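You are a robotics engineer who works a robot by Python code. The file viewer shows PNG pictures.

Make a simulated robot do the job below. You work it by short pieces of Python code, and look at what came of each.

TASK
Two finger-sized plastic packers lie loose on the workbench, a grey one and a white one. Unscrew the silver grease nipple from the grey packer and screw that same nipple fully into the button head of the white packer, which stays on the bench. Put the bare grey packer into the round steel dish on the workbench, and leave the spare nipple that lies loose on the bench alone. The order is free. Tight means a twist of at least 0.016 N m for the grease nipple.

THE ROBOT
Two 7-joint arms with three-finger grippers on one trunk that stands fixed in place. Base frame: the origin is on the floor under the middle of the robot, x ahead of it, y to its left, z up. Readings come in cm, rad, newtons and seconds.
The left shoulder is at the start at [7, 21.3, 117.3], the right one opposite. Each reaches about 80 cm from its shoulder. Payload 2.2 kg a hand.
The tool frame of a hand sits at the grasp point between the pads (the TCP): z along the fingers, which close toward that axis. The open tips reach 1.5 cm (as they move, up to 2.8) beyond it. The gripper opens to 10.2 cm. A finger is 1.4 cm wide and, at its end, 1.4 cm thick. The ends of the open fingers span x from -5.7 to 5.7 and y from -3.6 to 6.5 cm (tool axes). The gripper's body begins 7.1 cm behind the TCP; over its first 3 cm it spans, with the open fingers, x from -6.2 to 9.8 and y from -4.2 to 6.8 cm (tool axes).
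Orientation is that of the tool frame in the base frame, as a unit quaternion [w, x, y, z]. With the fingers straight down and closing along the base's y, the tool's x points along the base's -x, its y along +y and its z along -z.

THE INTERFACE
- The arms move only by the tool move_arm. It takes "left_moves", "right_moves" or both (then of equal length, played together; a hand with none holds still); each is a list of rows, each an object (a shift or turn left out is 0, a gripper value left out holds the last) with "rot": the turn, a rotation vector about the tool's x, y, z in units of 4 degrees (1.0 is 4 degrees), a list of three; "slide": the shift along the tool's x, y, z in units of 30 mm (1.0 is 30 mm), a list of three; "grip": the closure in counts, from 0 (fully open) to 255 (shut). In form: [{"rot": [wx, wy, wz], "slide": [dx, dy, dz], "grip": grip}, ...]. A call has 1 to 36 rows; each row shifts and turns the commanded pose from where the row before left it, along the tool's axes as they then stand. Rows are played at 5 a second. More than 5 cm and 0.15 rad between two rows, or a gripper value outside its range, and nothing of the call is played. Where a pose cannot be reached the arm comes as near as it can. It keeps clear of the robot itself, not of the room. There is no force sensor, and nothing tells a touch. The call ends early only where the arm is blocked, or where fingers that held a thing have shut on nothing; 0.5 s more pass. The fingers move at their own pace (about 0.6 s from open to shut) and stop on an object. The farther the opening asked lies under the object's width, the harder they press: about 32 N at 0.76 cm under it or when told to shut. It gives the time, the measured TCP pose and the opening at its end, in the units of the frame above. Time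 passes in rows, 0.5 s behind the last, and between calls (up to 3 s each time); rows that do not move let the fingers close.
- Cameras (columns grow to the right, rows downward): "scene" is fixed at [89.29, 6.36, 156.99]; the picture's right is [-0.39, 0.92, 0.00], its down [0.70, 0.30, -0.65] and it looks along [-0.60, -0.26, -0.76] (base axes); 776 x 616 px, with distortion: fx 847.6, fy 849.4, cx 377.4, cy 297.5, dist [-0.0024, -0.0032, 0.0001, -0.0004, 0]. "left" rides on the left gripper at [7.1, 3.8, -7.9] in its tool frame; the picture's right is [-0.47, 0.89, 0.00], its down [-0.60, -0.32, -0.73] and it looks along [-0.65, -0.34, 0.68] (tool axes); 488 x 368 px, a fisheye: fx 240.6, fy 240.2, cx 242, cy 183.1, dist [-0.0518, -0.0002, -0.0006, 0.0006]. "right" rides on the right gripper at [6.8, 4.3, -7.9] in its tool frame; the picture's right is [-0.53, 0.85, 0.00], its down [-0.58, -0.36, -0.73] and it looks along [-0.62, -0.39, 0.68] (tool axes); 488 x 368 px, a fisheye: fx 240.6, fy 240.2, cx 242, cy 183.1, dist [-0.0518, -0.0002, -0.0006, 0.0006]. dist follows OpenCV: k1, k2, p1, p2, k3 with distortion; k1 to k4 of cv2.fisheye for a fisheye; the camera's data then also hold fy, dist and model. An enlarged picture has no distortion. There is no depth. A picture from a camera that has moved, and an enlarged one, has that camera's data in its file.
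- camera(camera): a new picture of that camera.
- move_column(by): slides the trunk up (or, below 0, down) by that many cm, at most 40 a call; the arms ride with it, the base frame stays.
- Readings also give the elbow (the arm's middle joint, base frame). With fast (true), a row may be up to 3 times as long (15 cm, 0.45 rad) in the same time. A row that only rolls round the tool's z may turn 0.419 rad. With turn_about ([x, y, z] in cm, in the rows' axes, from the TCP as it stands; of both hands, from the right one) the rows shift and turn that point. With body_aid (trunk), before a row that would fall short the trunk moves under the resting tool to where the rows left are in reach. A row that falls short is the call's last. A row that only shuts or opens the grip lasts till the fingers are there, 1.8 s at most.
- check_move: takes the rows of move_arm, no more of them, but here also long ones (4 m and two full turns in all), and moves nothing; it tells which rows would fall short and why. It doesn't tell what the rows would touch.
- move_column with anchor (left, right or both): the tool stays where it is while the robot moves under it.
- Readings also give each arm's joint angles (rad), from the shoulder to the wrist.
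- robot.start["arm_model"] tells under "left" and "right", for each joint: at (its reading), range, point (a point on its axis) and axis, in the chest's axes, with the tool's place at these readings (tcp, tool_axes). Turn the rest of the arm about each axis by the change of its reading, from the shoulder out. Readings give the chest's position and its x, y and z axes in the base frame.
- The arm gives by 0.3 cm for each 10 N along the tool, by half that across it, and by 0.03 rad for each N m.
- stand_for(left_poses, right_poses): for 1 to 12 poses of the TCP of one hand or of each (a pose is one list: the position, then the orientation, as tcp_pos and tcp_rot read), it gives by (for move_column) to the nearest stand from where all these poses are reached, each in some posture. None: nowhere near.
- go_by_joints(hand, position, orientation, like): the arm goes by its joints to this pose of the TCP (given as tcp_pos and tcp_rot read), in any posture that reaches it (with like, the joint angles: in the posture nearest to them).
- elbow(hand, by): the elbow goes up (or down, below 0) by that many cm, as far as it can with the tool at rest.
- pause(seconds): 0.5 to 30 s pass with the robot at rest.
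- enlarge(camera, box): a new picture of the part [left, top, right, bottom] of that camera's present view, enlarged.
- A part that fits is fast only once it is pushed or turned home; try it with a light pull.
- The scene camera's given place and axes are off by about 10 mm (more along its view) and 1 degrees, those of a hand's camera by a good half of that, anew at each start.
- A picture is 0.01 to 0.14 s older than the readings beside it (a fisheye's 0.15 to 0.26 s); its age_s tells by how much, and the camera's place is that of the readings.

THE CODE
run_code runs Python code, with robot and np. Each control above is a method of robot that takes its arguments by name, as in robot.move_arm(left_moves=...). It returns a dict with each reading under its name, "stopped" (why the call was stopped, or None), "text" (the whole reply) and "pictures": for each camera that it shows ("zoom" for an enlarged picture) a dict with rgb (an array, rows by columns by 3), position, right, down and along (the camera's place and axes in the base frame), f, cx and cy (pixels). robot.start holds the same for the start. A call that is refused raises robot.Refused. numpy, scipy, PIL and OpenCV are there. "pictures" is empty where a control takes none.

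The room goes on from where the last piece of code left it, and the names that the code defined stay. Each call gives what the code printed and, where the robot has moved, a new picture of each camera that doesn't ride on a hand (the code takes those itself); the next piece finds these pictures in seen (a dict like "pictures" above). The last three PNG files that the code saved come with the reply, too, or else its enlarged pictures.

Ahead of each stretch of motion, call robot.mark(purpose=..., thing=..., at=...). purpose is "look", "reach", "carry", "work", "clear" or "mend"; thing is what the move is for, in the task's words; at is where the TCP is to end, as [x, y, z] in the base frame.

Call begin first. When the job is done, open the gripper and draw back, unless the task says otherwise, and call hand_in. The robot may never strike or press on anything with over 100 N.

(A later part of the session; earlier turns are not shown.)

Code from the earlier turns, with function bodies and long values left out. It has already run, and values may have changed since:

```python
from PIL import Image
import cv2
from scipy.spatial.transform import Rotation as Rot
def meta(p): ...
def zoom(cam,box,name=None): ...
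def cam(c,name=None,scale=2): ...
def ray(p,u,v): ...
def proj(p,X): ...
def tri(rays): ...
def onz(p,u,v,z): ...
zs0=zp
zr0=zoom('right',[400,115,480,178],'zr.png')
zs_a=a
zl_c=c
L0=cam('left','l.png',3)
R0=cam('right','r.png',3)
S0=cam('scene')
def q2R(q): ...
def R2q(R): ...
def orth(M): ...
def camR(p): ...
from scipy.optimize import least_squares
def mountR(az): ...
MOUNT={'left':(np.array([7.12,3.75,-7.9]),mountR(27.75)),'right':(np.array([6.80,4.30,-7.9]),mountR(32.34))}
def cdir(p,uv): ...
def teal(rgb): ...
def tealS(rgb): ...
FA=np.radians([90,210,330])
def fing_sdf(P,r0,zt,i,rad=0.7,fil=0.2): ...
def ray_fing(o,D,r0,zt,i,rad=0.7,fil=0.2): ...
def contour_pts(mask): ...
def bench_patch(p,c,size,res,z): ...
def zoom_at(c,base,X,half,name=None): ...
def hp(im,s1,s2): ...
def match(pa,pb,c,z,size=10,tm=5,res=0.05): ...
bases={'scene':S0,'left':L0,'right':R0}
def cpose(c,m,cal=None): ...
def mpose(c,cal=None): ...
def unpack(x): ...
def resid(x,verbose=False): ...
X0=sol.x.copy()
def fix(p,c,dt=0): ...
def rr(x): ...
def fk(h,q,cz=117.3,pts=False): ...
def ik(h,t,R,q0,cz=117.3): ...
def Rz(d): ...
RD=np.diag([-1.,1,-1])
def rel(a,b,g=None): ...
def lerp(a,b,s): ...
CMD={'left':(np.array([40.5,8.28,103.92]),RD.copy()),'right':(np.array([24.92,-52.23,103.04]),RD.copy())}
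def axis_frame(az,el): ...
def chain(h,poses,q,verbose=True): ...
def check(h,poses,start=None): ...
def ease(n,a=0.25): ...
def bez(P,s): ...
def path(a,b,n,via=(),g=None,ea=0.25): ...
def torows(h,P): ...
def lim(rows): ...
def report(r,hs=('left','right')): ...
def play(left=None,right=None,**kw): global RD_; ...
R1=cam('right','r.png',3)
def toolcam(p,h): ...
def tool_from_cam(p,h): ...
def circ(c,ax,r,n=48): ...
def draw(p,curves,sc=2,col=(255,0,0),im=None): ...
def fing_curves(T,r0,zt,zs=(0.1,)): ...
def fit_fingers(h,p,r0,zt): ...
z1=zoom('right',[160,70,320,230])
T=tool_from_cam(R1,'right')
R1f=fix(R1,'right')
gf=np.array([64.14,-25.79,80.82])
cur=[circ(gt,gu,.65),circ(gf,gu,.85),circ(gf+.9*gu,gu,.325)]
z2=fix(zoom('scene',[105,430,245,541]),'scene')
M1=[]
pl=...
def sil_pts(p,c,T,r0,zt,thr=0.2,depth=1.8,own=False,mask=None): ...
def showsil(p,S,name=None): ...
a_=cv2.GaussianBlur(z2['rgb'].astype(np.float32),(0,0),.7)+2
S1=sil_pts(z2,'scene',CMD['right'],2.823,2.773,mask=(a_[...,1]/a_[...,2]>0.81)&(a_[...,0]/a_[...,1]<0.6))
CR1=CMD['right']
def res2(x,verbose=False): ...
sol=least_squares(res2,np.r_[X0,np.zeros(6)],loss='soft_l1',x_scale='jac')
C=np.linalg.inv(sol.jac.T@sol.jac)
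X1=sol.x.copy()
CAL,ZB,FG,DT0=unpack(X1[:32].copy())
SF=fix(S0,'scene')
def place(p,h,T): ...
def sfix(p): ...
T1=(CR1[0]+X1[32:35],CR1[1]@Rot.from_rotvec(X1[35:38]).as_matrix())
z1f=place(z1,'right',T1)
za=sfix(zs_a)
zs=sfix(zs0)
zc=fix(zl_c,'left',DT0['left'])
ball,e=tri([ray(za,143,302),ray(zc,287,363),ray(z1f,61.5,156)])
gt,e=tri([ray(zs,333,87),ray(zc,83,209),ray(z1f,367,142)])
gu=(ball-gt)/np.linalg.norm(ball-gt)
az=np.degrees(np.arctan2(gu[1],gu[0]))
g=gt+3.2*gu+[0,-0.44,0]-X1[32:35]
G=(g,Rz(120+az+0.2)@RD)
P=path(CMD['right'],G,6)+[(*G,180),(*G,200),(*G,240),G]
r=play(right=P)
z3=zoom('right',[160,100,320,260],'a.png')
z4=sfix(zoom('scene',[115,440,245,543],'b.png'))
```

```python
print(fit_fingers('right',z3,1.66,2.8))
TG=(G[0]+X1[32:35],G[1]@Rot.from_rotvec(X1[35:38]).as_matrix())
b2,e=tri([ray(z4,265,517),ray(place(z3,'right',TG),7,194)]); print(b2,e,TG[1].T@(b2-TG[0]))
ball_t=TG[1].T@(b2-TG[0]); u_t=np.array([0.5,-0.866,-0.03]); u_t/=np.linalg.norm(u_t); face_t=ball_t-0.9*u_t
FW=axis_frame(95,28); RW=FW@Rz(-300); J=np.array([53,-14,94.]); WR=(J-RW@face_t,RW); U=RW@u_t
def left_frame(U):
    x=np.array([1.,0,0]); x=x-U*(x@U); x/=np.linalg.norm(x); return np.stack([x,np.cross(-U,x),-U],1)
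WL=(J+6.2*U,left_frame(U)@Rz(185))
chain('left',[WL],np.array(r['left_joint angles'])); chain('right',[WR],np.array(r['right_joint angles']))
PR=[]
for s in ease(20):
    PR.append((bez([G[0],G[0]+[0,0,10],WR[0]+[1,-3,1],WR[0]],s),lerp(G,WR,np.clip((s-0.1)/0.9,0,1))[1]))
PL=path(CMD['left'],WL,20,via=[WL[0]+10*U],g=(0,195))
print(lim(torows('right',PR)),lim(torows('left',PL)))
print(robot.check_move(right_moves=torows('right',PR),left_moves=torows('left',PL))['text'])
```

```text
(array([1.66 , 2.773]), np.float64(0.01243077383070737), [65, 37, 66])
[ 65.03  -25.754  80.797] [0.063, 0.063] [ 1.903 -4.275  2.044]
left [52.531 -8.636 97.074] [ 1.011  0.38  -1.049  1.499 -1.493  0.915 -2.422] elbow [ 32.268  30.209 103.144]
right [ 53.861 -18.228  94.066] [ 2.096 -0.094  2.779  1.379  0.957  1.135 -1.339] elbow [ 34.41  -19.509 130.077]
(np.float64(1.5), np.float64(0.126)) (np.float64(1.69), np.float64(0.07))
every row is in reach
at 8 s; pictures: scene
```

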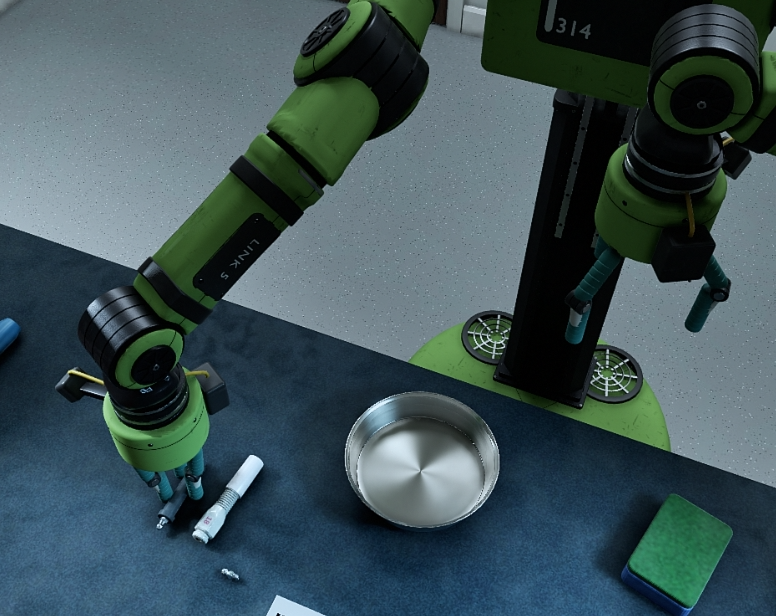

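```python
robot.mark(purpose='carry',thing='grey packer',at=WR[0].round(1).tolist())
r=play(left=PL,right=PR)
S2=cam('scene')
zS=sfix(zoom_at('scene',SF,J+0.5*U,75,'a.png'))
zR=zoom('right',[60,90,260,290],'b.png'); zL=zoom('left',[170,70,310,210],'c.png')
```

```text
t 12.8 stopped None chest [0.0, -0.06, 117.39]
left pos [52.53 -8.59 97.18] err [-0.001  0.046  0.106] fk err [-0.017  0.026  0.026] rot err(deg,tool) [-0.036 -0.164  0.262] gap 2.38 q [1.047, 0.401, -1.108, 1.504, -1.454, 0.871, -2.424] elbow [32.74, 30.98, 104.28]
right pos [ 54.   -18.21  93.99] err [ 0.139  0.018 -0.076] fk err [ 0.054 -0.074 -0.074] rot err(deg,tool) [0.032 0.166 0.302] gap 1.68 q [1.983, -0.281, 2.473, 1.375, 1.265, 1.347, -1.447] elbow [34.88, -14.8, 126.85]
["left joints allow a turn about the tool's z of: [0.524, -6.283]", "right joints allow a turn about the tool's z of: [4.363, -1.571]"]
at 13 s; pictures: scene, a.png, b.png, c.png
```

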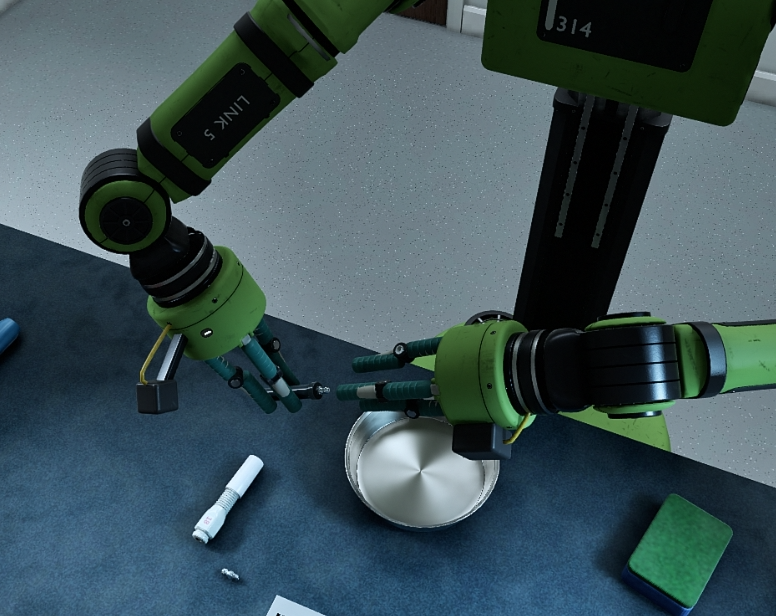

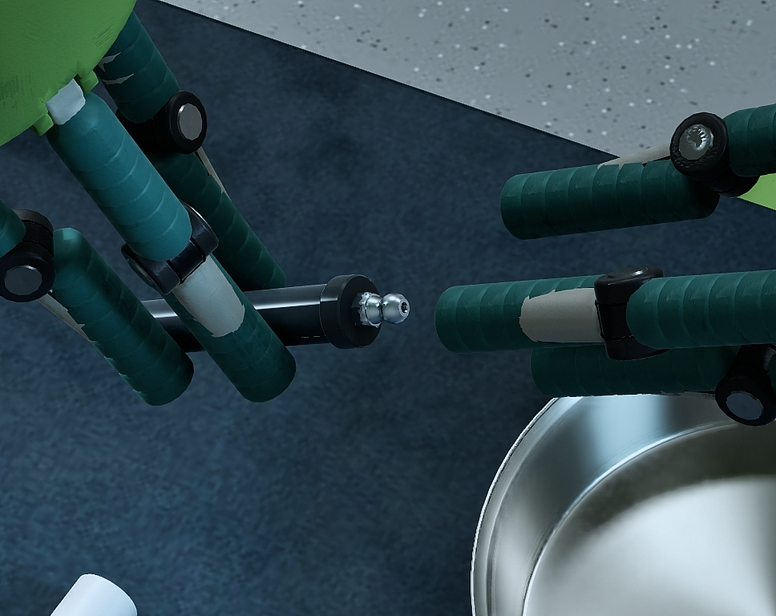

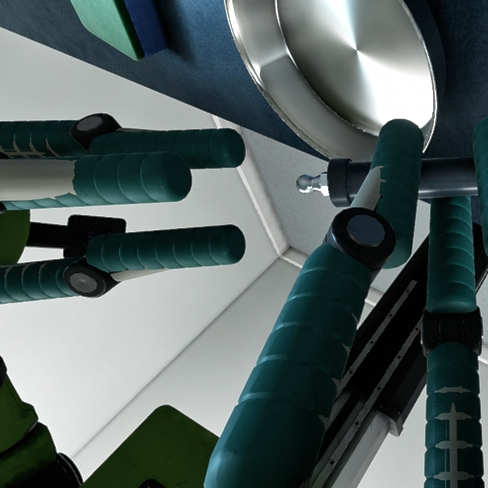

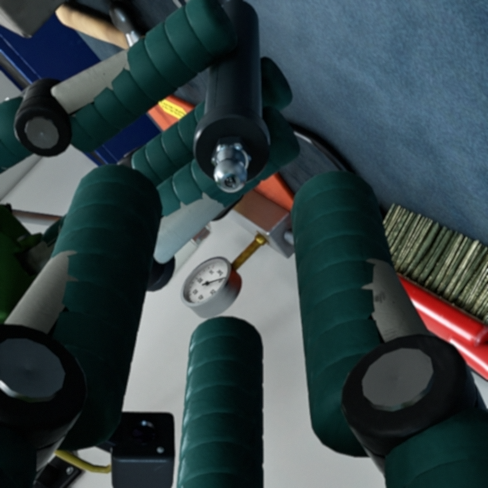

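```python
def up(p,sc=2): return cv2.resize(p['rgb'],None,fx=sc,fy=sc,interpolation=cv2.INTER_CUBIC)
def gam(im,g=0.7): return (255*(im/255.)**g).astype(np.uint8)
def save(im,n): Image.fromarray(im).save(n)
Rb=place(R0,'right',CMD['right']); Lb=place(L0,'left',CMD['left'])
nS=sfix(zoom_at('scene',SF,J-0.6*U,28)); nR=zoom_at('right',Rb,J+0.2*U,28); nL=zoom_at('left',Lb,J-1.0*U,34)
save(gam(up(nS)),'a.png');save(gam(up(nR)),'b.png');save(gam(up(nL)),'c.png')
print(fit_fingers('left',zL,1.95,2.77))
```

```text
(array([1.993, 2.74 ]), np.float64(0.032409129195028266), [82, 61, 66])
at 13 s; pictures: a.png, b.png, c.png
```

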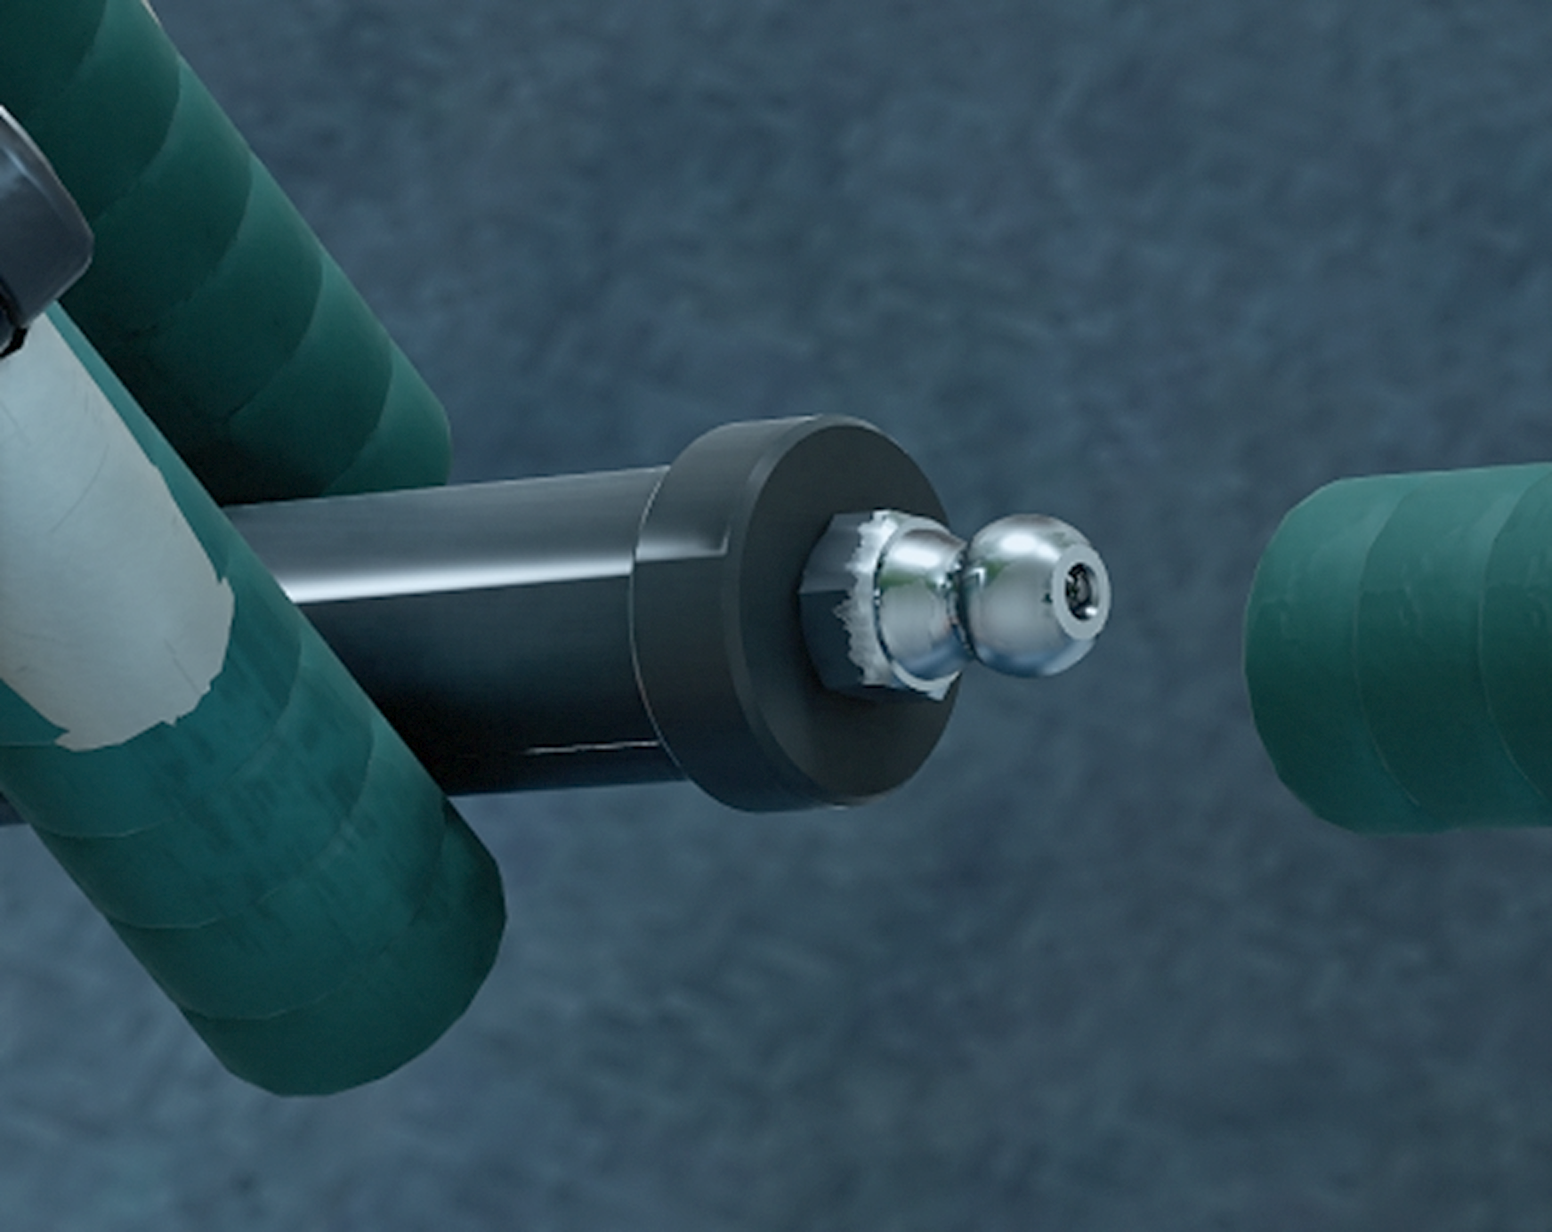

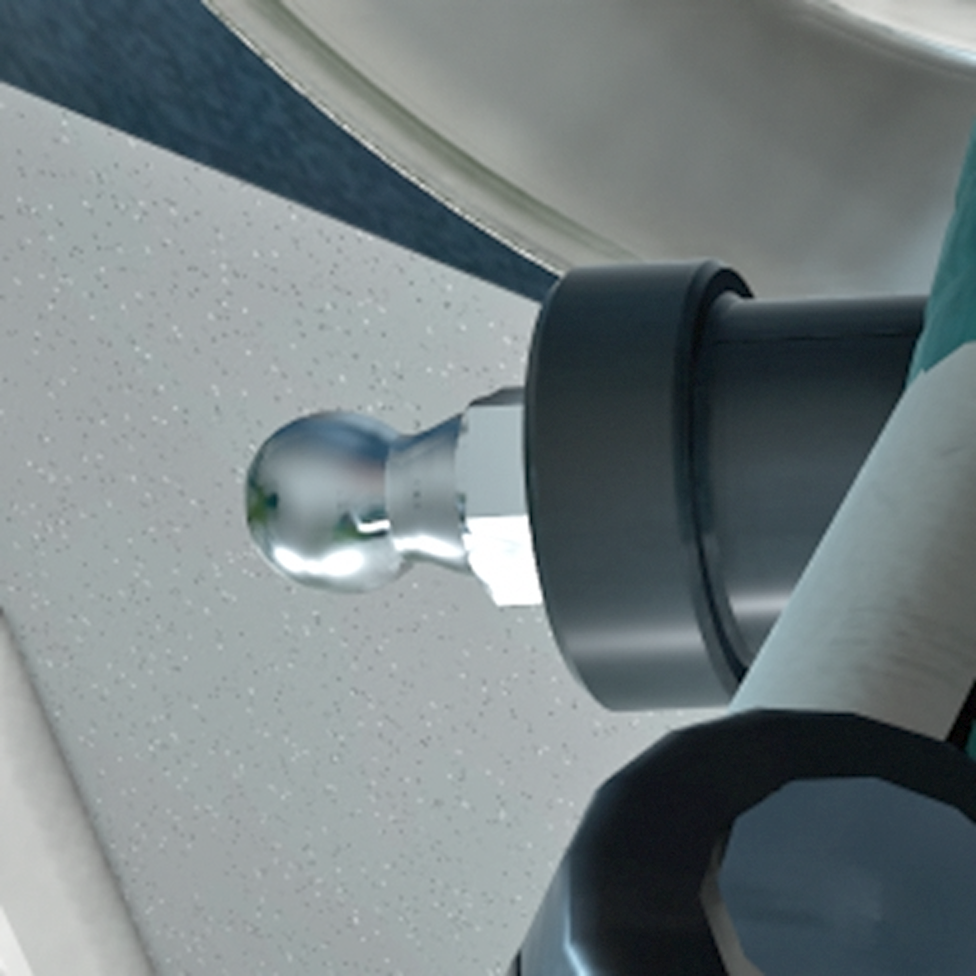

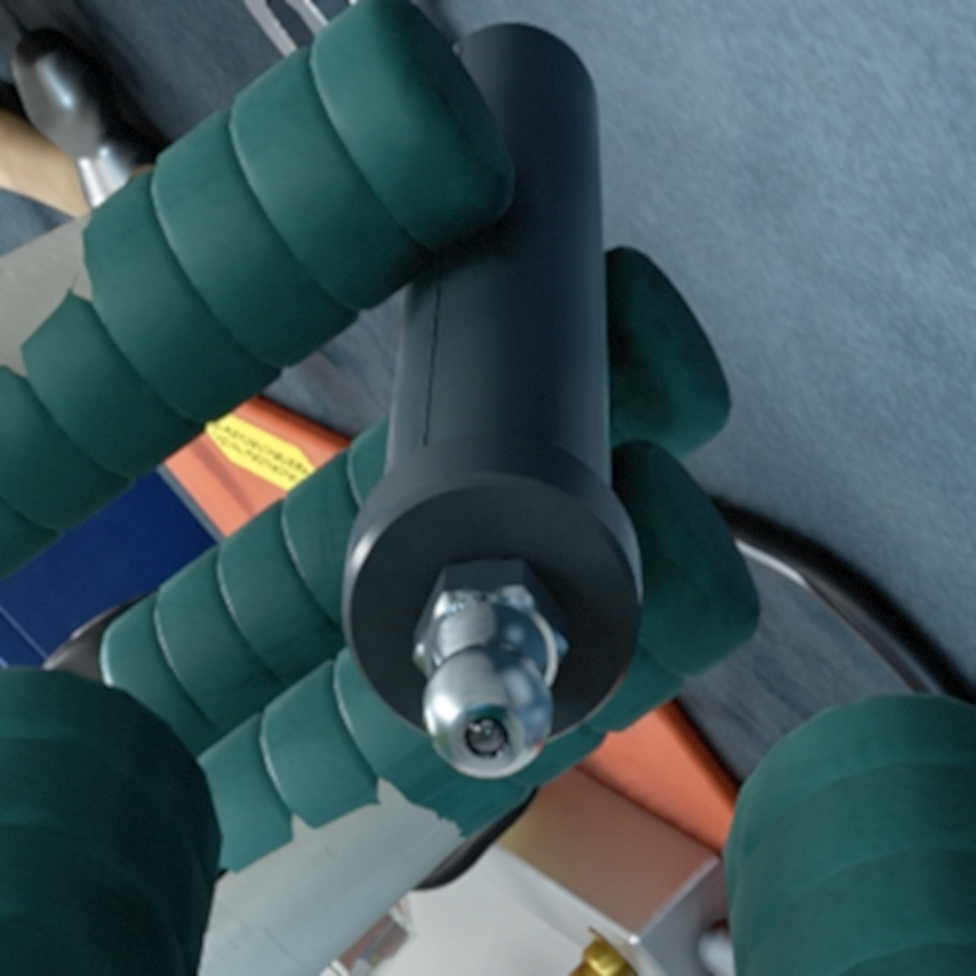

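```python
def h2(uv,sc=2): return (np.array(uv,float)+.5)/sc-.5
def dpose(T,d): return T[0]+d[:3],T[1]@Rot.from_rotvec(d[3:6]).as_matrix()
def campose(c,T):
    if c=='scene': return SF['position'],camR(SF)
    mo,mR=mpose(c); return T[c][0]+T[c][1]@mo,T[c][1]@mR
def view(p,c,T): return sfix(p) if c=='scene' else place(p,c,T[c])
def tmask(p,c):
    a=cv2.GaussianBlur(p['rgb'].astype(np.float32),(0,0),.7)+1
    return (a[...,1]/a[...,2]>(0.86 if c=='scene' else 0.9))&(a[...,0]/a[...,1]<0.66)
def refine_edges(p,S,c,T,h,r0,zt):
    # move outline points to the strongest colour step along the model's normal
    g=cv2.GaussianBlur(p['rgb'].astype(np.float32),(0,0),.7); out=[]
    o,R=campose(c,T); o=T[h][1].T@(o-T[h][0]); R=T[h][1].T@R
    for i,D,uv in S:
        f=lambda q:ray_fing(o,cdir(p,q)@R.T,r0,zt,i,FG[2],FG[3])[0]
        n=np.stack([f(uv+[1,0])-f(uv-[1,0]),f(uv+[0,1])-f(uv-[0,1])],1); n/=np.linalg.norm(n,axis=1,keepdims=True)+1e-9
        ts=np.arange(-2.5,2.51,.25); Q=(uv[:,None]+ts[None,:,None]*n[:,None]).astype(np.float32)
        v=cv2.remap(g,Q[...,0],Q[...,1],cv2.INTER_CUBIC); d=np.linalg.norm(v[:,1:]-v[:,:-1],axis=2)**2+1e-6
        tt=(d*((ts[1:]+ts[:-1])/2)).sum(1)/d.sum(1); q=uv+n*tt[:,None]; out.append((i,cdir(p,q),q))
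    return out
def get_sil(p,c,h,T,r0,zt,thr=0.25,depth=2.5):
    pv=view(p,c,T); S=sil_pts(pv,c,T[h],r0,zt,thr=thr,depth=depth,mask=tmask(p,c)); return refine_edges(p,S,c,T,h,r0,zt)
def station_fit(pics,fing,pts,lines,F0,U0,show=None,rot_sig=0.006,T0=None,usig=0.05):
    # pics: (picture,camera,hand seen); pts: (picture,camera,uv,key,sigma); key is an axial place (number) or a (name,guess,sigma); lines: (picture,camera,uv,radius key)
    T0=T0 or dict(CMD); E=left_frame(U0)[:,:2]; keys=sorted({x[3] for x in pts+lines if isinstance(x[3],tuple)})
    def un(x):
        T={'left':dpose(T0['left'],x[:6]),'right':dpose(T0['right'],x[6:12])}; u=U0+E@x[15:17]
        return T,F0+x[12:15],u/np.linalg.norm(u),{'left':np.array(fing['left'])+x[17:19],'right':np.array(fing['right'])+x[19:21]},{k_:k_[1]+v for k_,v in zip(keys,x[21:])}
    def res(x,verb=False):
        T,F,u,fg,kv=un(x); o_={}
        o_['prior']=np.r_[x[:3]/.1,x[3:6]/rot_sig,x[6:9]/.1,x[9:12]/rot_sig,x[12:15]/1.,x[15:17]/usig,x[17:21]/[.1,.04,.1,.04],x[21:]/np.array([k_[2] for k_ in keys])]
        for j,(c,h,S) in enumerate(SS):
            o,R=campose(c,T); o=T[h][1].T@(o-T[h][0]); R=T[h][1].T@R
            if S: o_[f'{c}>{h}{j}']=np.concatenate([ray_fing(o,D@R.T,*fg[h],i,FG[2],FG[3])[0] for i,D,_ in S])/.04
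        r=[np.zeros(0)]
        for p,c,uv,key,sg in pts:
            o,R=campose(c,T); r.append(np.cross(F+u*kv.get(key,key)-o,R@cdir(p,uv)[0])/sg)
        o_['pts']=np.concatenate(r); r=[np.zeros(0)]
        for p,c,uv,key in lines:
            o,R=campose(c,T); n=np.cross(cdir(p,uv)@R.T,u); n/=np.linalg.norm(n,axis=1,keepdims=True); r.append((abs(n@(F-o))-kv.get(key,key))/.012)
        o_['lines']=np.concatenate(r)
        if verb: print({n:(len(v),round(float(np.sqrt(np.median(v**2))),2),round(float(abs(v).max()),1)) for n,v in o_.items() if len(v)})
        v=[np.sign(a)*np.sqrt(0.25*np.log1p(a*a/0.25)) if '>' in n else a for n,a in o_.items()]
        return np.concatenate(v)
    x=np.zeros(21+len(keys))
    for thr in(0.3,0.08):
        T,F,u,fg,kv=un(x); SS=[(c,h,get_sil(p,c,h,T,*fg[h],thr=thr)) for p,c,h in pics]
        s=least_squares(res,x,x_scale='jac',diff_step=None,jac=lambda x:np.stack([(res(x+1e-4*e)-res(x-1e-4*e))/2e-4 for e in np.eye(len(x))],1),max_nfev=12); x=s.x
    res(x,True); T,F,u,fg,kv=un(x); print('dL',x[:6],'dR',x[6:12],fg,{k_[0]:round(float(v),3) for k_,v in kv.items()})
    print('face in left tool',T['left'][1].T@(F-T['left'][0]),'axis',T['left'][1].T@u,'| in right tool',T['right'][1].T@(F-T['right'][0]),T['right'][1].T@u)
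    if show:
        ims=[cv2.resize(showsil(p,S[2]),(int(p['rgb'].shape[1]*488/p['rgb'].shape[0]),488)) for (p,c,h),S in zip(pics,SS)]; save(np.hstack(ims),show)
    return T,F,u,fg,kv
import time; t_=time.time()
BALL=('ball',.9,.1);TOP=('top',1.15,.1);RB=('rb',.62,.05);RF=('rf',.8,.05)
pts=[(nS,'scene',h2((1031,595)),BALL,.012),(nS,'scene',h2((1080,592)),TOP,.012),(nS,'scene',h2((850,611)),0,.02),(nR,'right',h2((337,501)),BALL,.015),(nL,'left',h2((487,711)),BALL,.012),(nL,'left',h2((486,738)),TOP,.012),(nL,'left',h2((495,614)),0,.03)]
lines=[(nS,'scene',h2([(230,506),(665,466),(450,797),(685,779)]),RB),(nR,'right',h2([(760,299),(920,296)]),RB),(nR,'right',h2([(600,263),(700,260),(620,710),(720,708)]),RF),(nL,'left',h2([(403,292),(388,440),(599,130),(610,470)]),RB),(zR,'right',[(430,158.5),(470,157),(430,197.5),(470,196.5)],RB)]
FIT=station_fit([(zS,'scene','left'),(zS,'scene','right'),(zR,'right','left'),(zL,'left','left'),(zL,'left','right'),(z3,'right','right')],{'left':(1.98,2.77),'right':(1.66,2.77)},pts,lines,J,U,show='a.png'); print(time.time()-t_)
```

```text
{'prior': (25, 0.17, 1.4), 'scene>left0': (227, 0.21, 1.6), 'scene>right1': (184, 0.23, 2.3), 'right>left2': (148, 0.18, 1.3), 'left>left3': (180, 0.36, 2.3), 'left>right4': (107, 0.47, 3.0), 'right>right5': (228, 0.26, 2.1), 'pts': (21, 0.42, 1.1), 'lines': (18, 0.76, 1.1)}
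dL [-0.093  0.136  0.05  -0.005 -0.002  0.005] dR [-0.005 -0.134 -0.018 -0.     0.005  0.   ] {'left': array([1.997, 2.755]), 'right': array([1.663, 2.738])} {'ball': 0.91, 'rb': 0.628, 'rf': 0.792, 'top': 1.175}
face in left tool [-0.131 -0.081  6.514] axis [ 0.001  0.009 -1.   ] | in right tool [ 1.487 -3.424  2.092] [ 0.498 -0.867 -0.024]
23.694655895233154
at 13 s; pictures: none, as the robot has not moved
```

```python
def align(FIT,zface,roll=0):
    T,F,u,fg,kv=FIT; f=T['left'][1].T@(F-T['left'][0]); a=-T['left'][1].T@u
    w=np.cross([0,0,1.],a); dR=Rot.from_rotvec(w).as_matrix()
    return CMD['left'][0]+CMD['left'][1]@(f-zface*a),CMD['left'][1]@dR@Rz(roll)
A0=align(FIT,2.75)
robot.mark(purpose='reach',thing='grease nipple on the grey packer',at=A0[0].round(1).tolist())
r=play(left=path(CMD['left'],A0,6,g=(195,210)))
T,F,u,fg,kv=FIT
zS=sfix(zoom_at('scene',SF,J+0.5*U,60)); zR=zoom('right',[90,100,230,240]); zL=zoom('left',[175,100,305,230])
save(gam(up(zS)),'a.png');save(gam(up(zR)),'b.png');save(gam(up(zL)),'c.png')
```

```text
t 14.4 stopped None chest [0.0, -0.06, 117.39]
left pos [ 52.9  -11.92  95.29] err [-0.04  -0.002  0.02 ] fk err [-0.047 -0.03  -0.006] rot err(deg,tool) [ 0.107  0.02  -0.132] gap 1.75 q [1.031, 0.298, -1.129, 1.398, -1.471, 0.834, -2.461] elbow [33.04, 27.91, 103.24]
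["left joints allow a turn about the tool's z of: [0.524, -6.283]"]
at 14 s; pictures: scene, a.png, b.png, c.png
```

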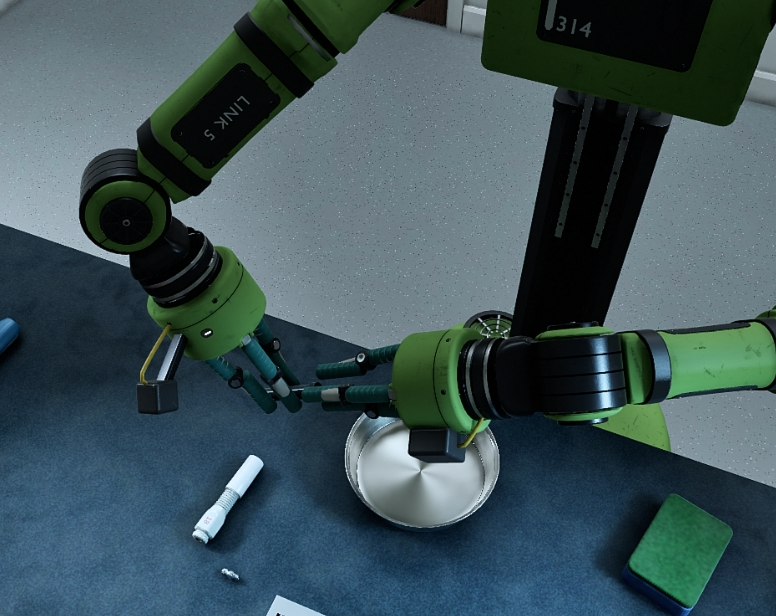

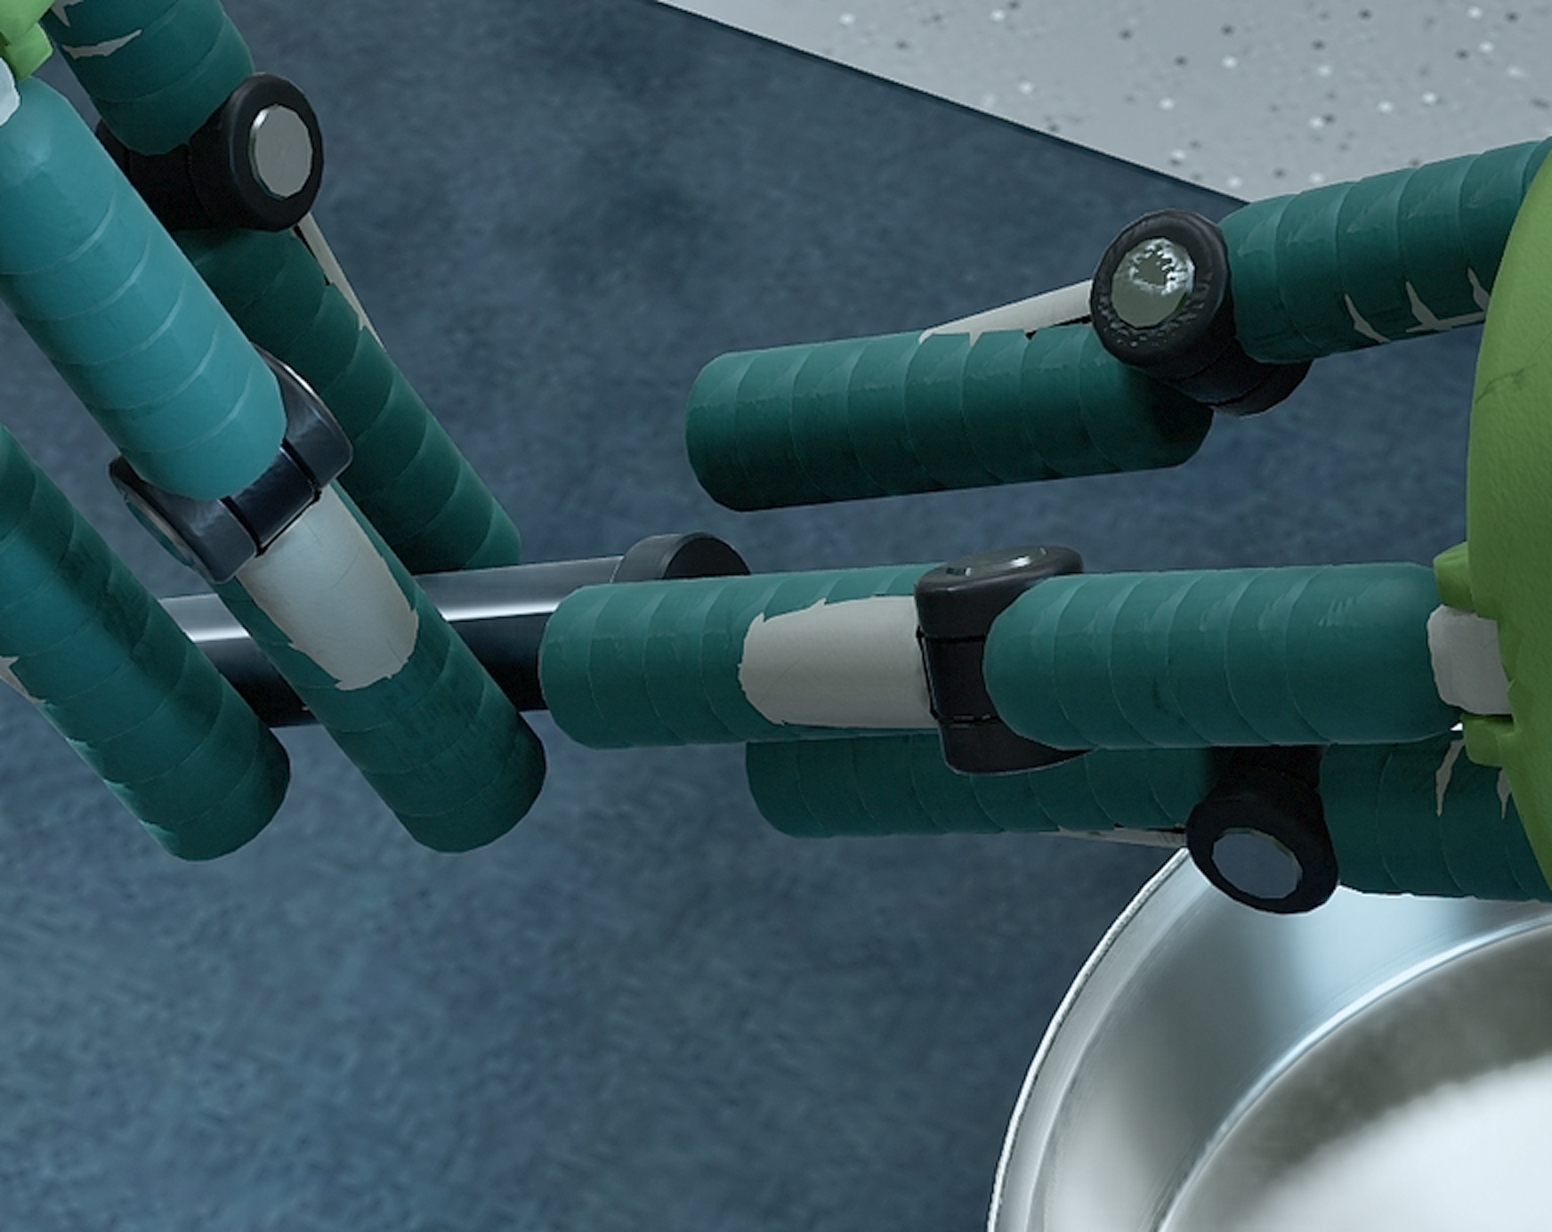

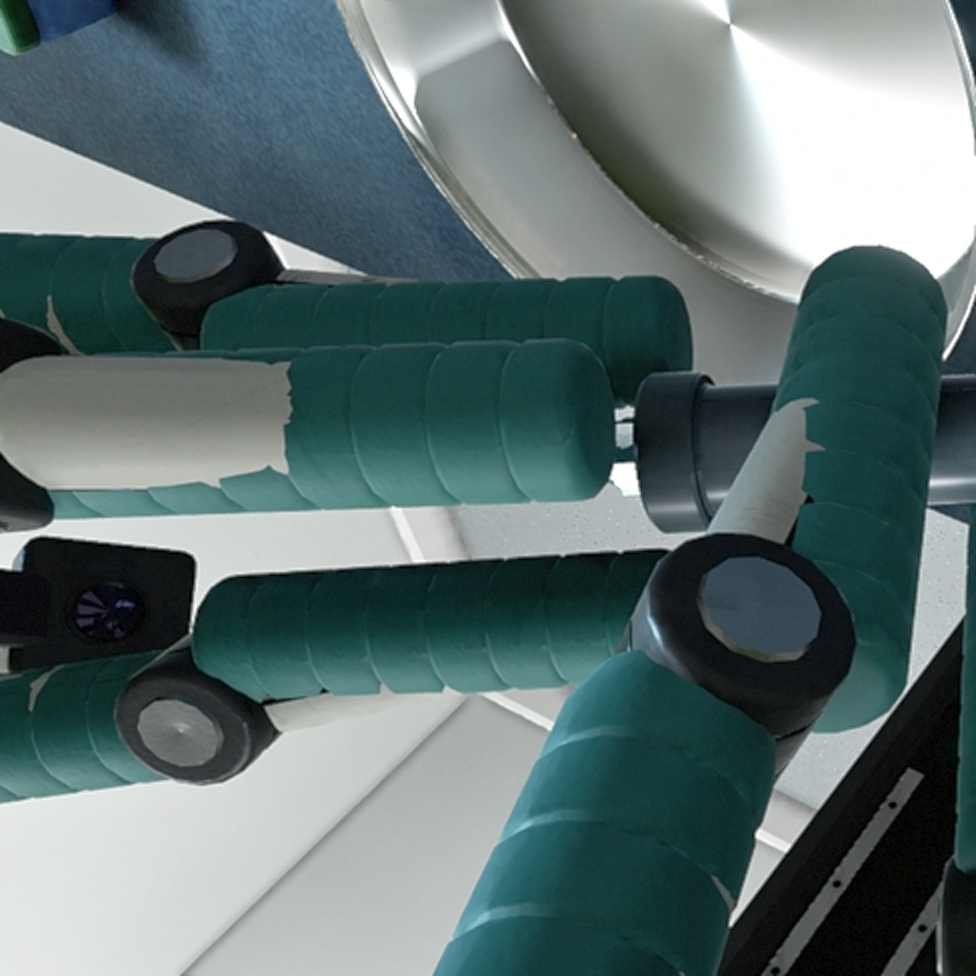

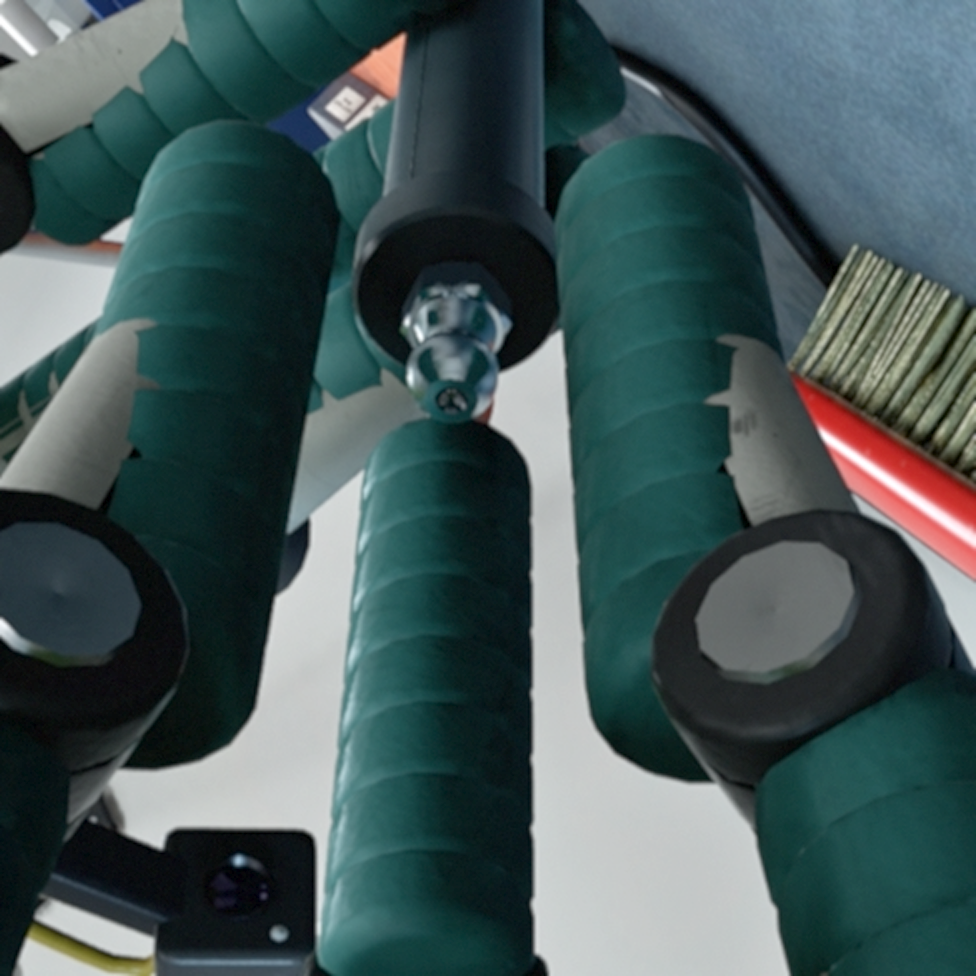

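```python
BALL=('ball',.91,.01);TOP=('top',1.175,.01);RB=('rb',.628,.01);RF=('rf',.792,.01)
ptsG=[(p,c,uv,{'ball':BALL,'top':TOP}[k_[0]] if isinstance(k_,tuple) else k_,s) for p,c,uv,k_,s in pts if c!='left']
linesG=[(p,c,uv,{'rb':RB,'rf':RF}[k_[0]]) for p,c,uv,k_ in lines if c!='left']
pts2=ptsG+[(zL,'left',h2((451.5,377.5)),BALL,.015),(zL,'left',h2((451,402)),TOP,.015)]
lines2=linesG+[(zL,'left',h2([(402,60),(385,190),(543,20),(545,190)]),RB)]
FIT2=station_fit([(zS,'scene','left'),(zS,'scene','right'),(zR,'right','left'),(zL,'left','left'),(z3,'right','right')],{'left':(1.68,2.74),'right':(1.66,2.75)},pts2,lines2,F,u,show='fit.png')
```

```text
{'prior': (25, 0.17, 1.3), 'scene>left0': (265, 0.18, 2.1), 'scene>right1': (236, 0.19, 2.2), 'right>left2': (188, 0.17, 2.0), 'left>left3': (170, 0.57, 2.2), 'right>right4': (227, 0.26, 2.1), 'pts': (18, 0.33, 1.2), 'lines': (18, 0.58, 1.4)}
dL [-0.045  0.078  0.061  0.006  0.003 -0.001] dR [-0.013 -0.13  -0.034 -0.     0.003  0.003] {'left': array([1.697, 2.712]), 'right': array([1.664, 2.74 ])} {'ball': 0.911, 'rb': 0.629, 'rf': 0.792, 'top': 1.175}
face in left tool [0.037 0.109 2.711] axis [-0.003 -0.018 -1.   ] | in right tool [ 1.473 -3.425  2.1  ] [ 0.502 -0.864 -0.032]
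at 14 s; pictures: none, as the robot has not moved
```

```python
A1=align(FIT2,2.72); A1=(lerp(A0,A1,0.8)[0],lerp(A0,A1,0.6)[1])
def sp(A,roll,back,g=None): return (A[0]-A[1][:,2]*back,A[1]@Rz(roll),g)
def stroke(A,r0,r1,b0,b1,n=15,ea=0.14): return [sp(A,r0+(r1-r0)*s,b0+(b1-b0)*s) for s in ease(n,ea)]
_rel=rel
def rel(a,b,g=None):
    r=_rel(a,b,g)
    for k_ in('rot','slide'): r[k_]=[0.0 if abs(v)<1e-7 else v for v in r[k_]]
    return r
robot.mark(purpose='work',thing='grease nipple: unscrew it from the grey packer',at=A1[0].round(1).tolist())
r=play(left=[sp(A1,0,0),sp(A1,0,0,255),sp(A1,0,0)])
def look(tag=None):
    a=sfix(zoom_at('scene',SF,J+0.3*U,30)); b=zoom_at('right',place(R0,'right',CMD['right']),J+0.5*U,32); c=zoom('left',[200,105,276,181])
    im=np.hstack([cv2.resize(a['rgb'],(615,488),interpolation=cv2.INTER_AREA),b['rgb'],c['rgb']])
    if tag: save(gam(im,.6),tag)
    return a,b,c
V0=look('a.png')
r=play(left=stroke(A1,0,-300,0,0.083))
V1=look('b.png')
```

```text
t 15.2 stopped None chest [0.0, -0.06, 117.39]
left pos [ 52.9  -11.94  95.28] err [-0.021 -0.052  0.052] fk err [-0.032 -0.067  0.007] rot err(deg,tool) [ 0.211 -0.154  0.201] gap 1.22 q [1.038, 0.298, -1.136, 1.401, -1.482, 0.836, -2.449] elbow [33.02, 27.58, 103.44]
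["left joints allow a turn about the tool's z of: [0.524, -6.283]"]
t 18.8 stopped None chest [-0.02, 0.03, 117.26]
left pos [ 52.95 -11.82  95.18] err [ 0.035 -0.003 -0.09 ] fk err [-0.08  -0.029  0.061] rot err(deg,tool) [-0.049 -0.206  0.112] gap 1.22 q [1.323, 0.361, -1.578, 1.407, -1.042, 0.555, 2.649] elbow [35.38, 29.35, 110.12]
["left joints allow a turn about the tool's z of: [5.76, -1.745]"]
at 19 s; pictures: scene, a.png, b.png
```

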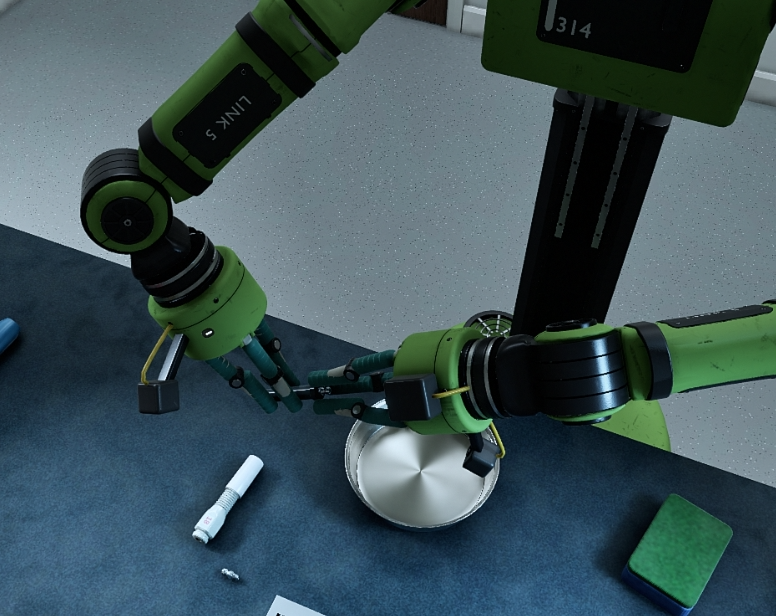

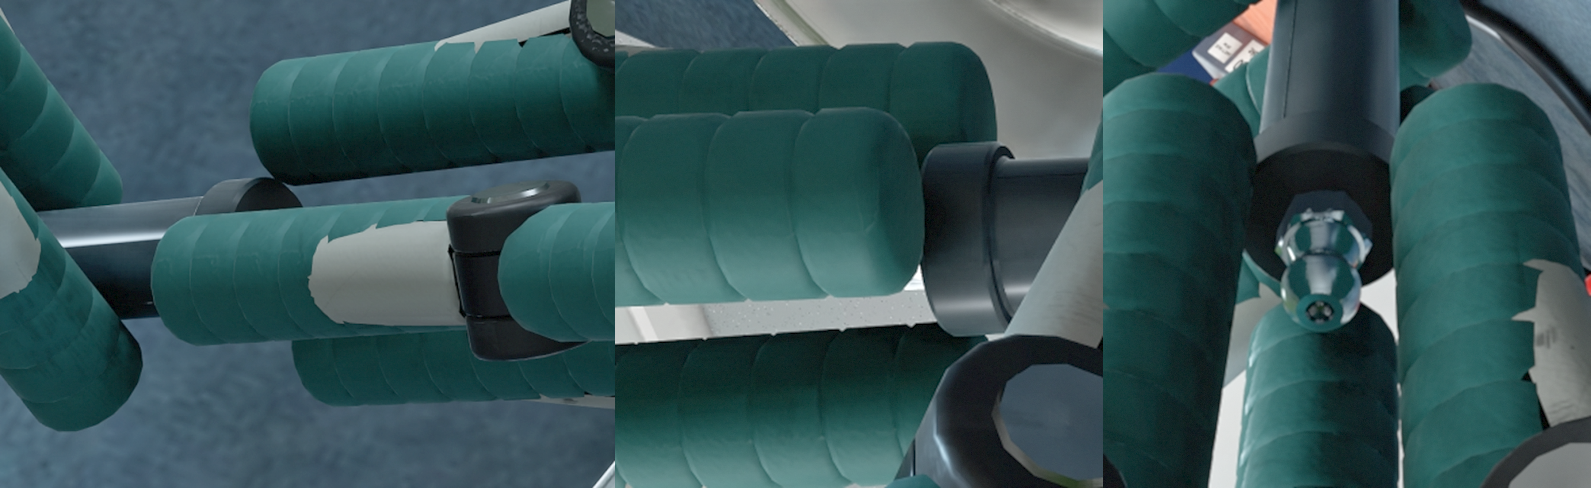

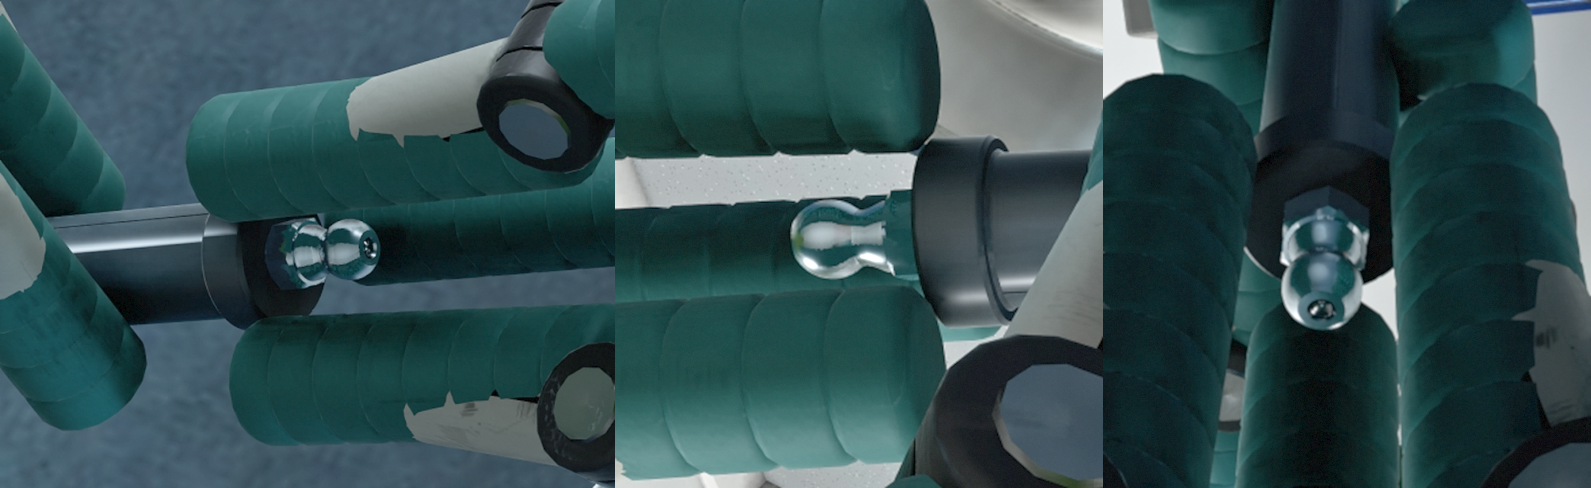

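```python
robot.mark(purpose='mend',thing='grease nipple: grip the hex clear of the collar',at=A1[0].round(1).tolist())
r=play(left=[sp(A1,-300,0.083,205)])
nS=sfix(zoom_at('scene',SF,J-0.6*U,28)); nR=zoom_at('right',Rb,J+0.2*U,28); nL=zoom('left',[195,85,285,175])
zS=sfix(zoom_at('scene',SF,J+0.5*U,60)); zR=zoom('right',[90,100,230,240]); zL=zoom('left',[175,100,305,230]); zR2=zoom('right',[160,100,320,260])
save(gam(up(nS)),'a.png');save(np.hstack([gam(up(nR)),gam(up(zR2))]),'b.png');save(gam(up(nL),.55),'c.png')
```

```text
t 19.5 stopped None chest [-0.02, 0.03, 117.26]
left pos [ 52.99 -11.77  95.18] err [ 0.075  0.047 -0.09 ] fk err [-0.016  0.071  0.045] rot err(deg,tool) [-0.248 -0.213 -0.075] gap 1.74 q [1.323, 0.363, -1.578, 1.407, -1.042, 0.555, 2.651] elbow [35.38, 29.35, 110.12]
["left joints allow a turn about the tool's z of: [5.76, -1.745]"]
at 20 s; pictures: scene, a.png, b.png, c.png
```

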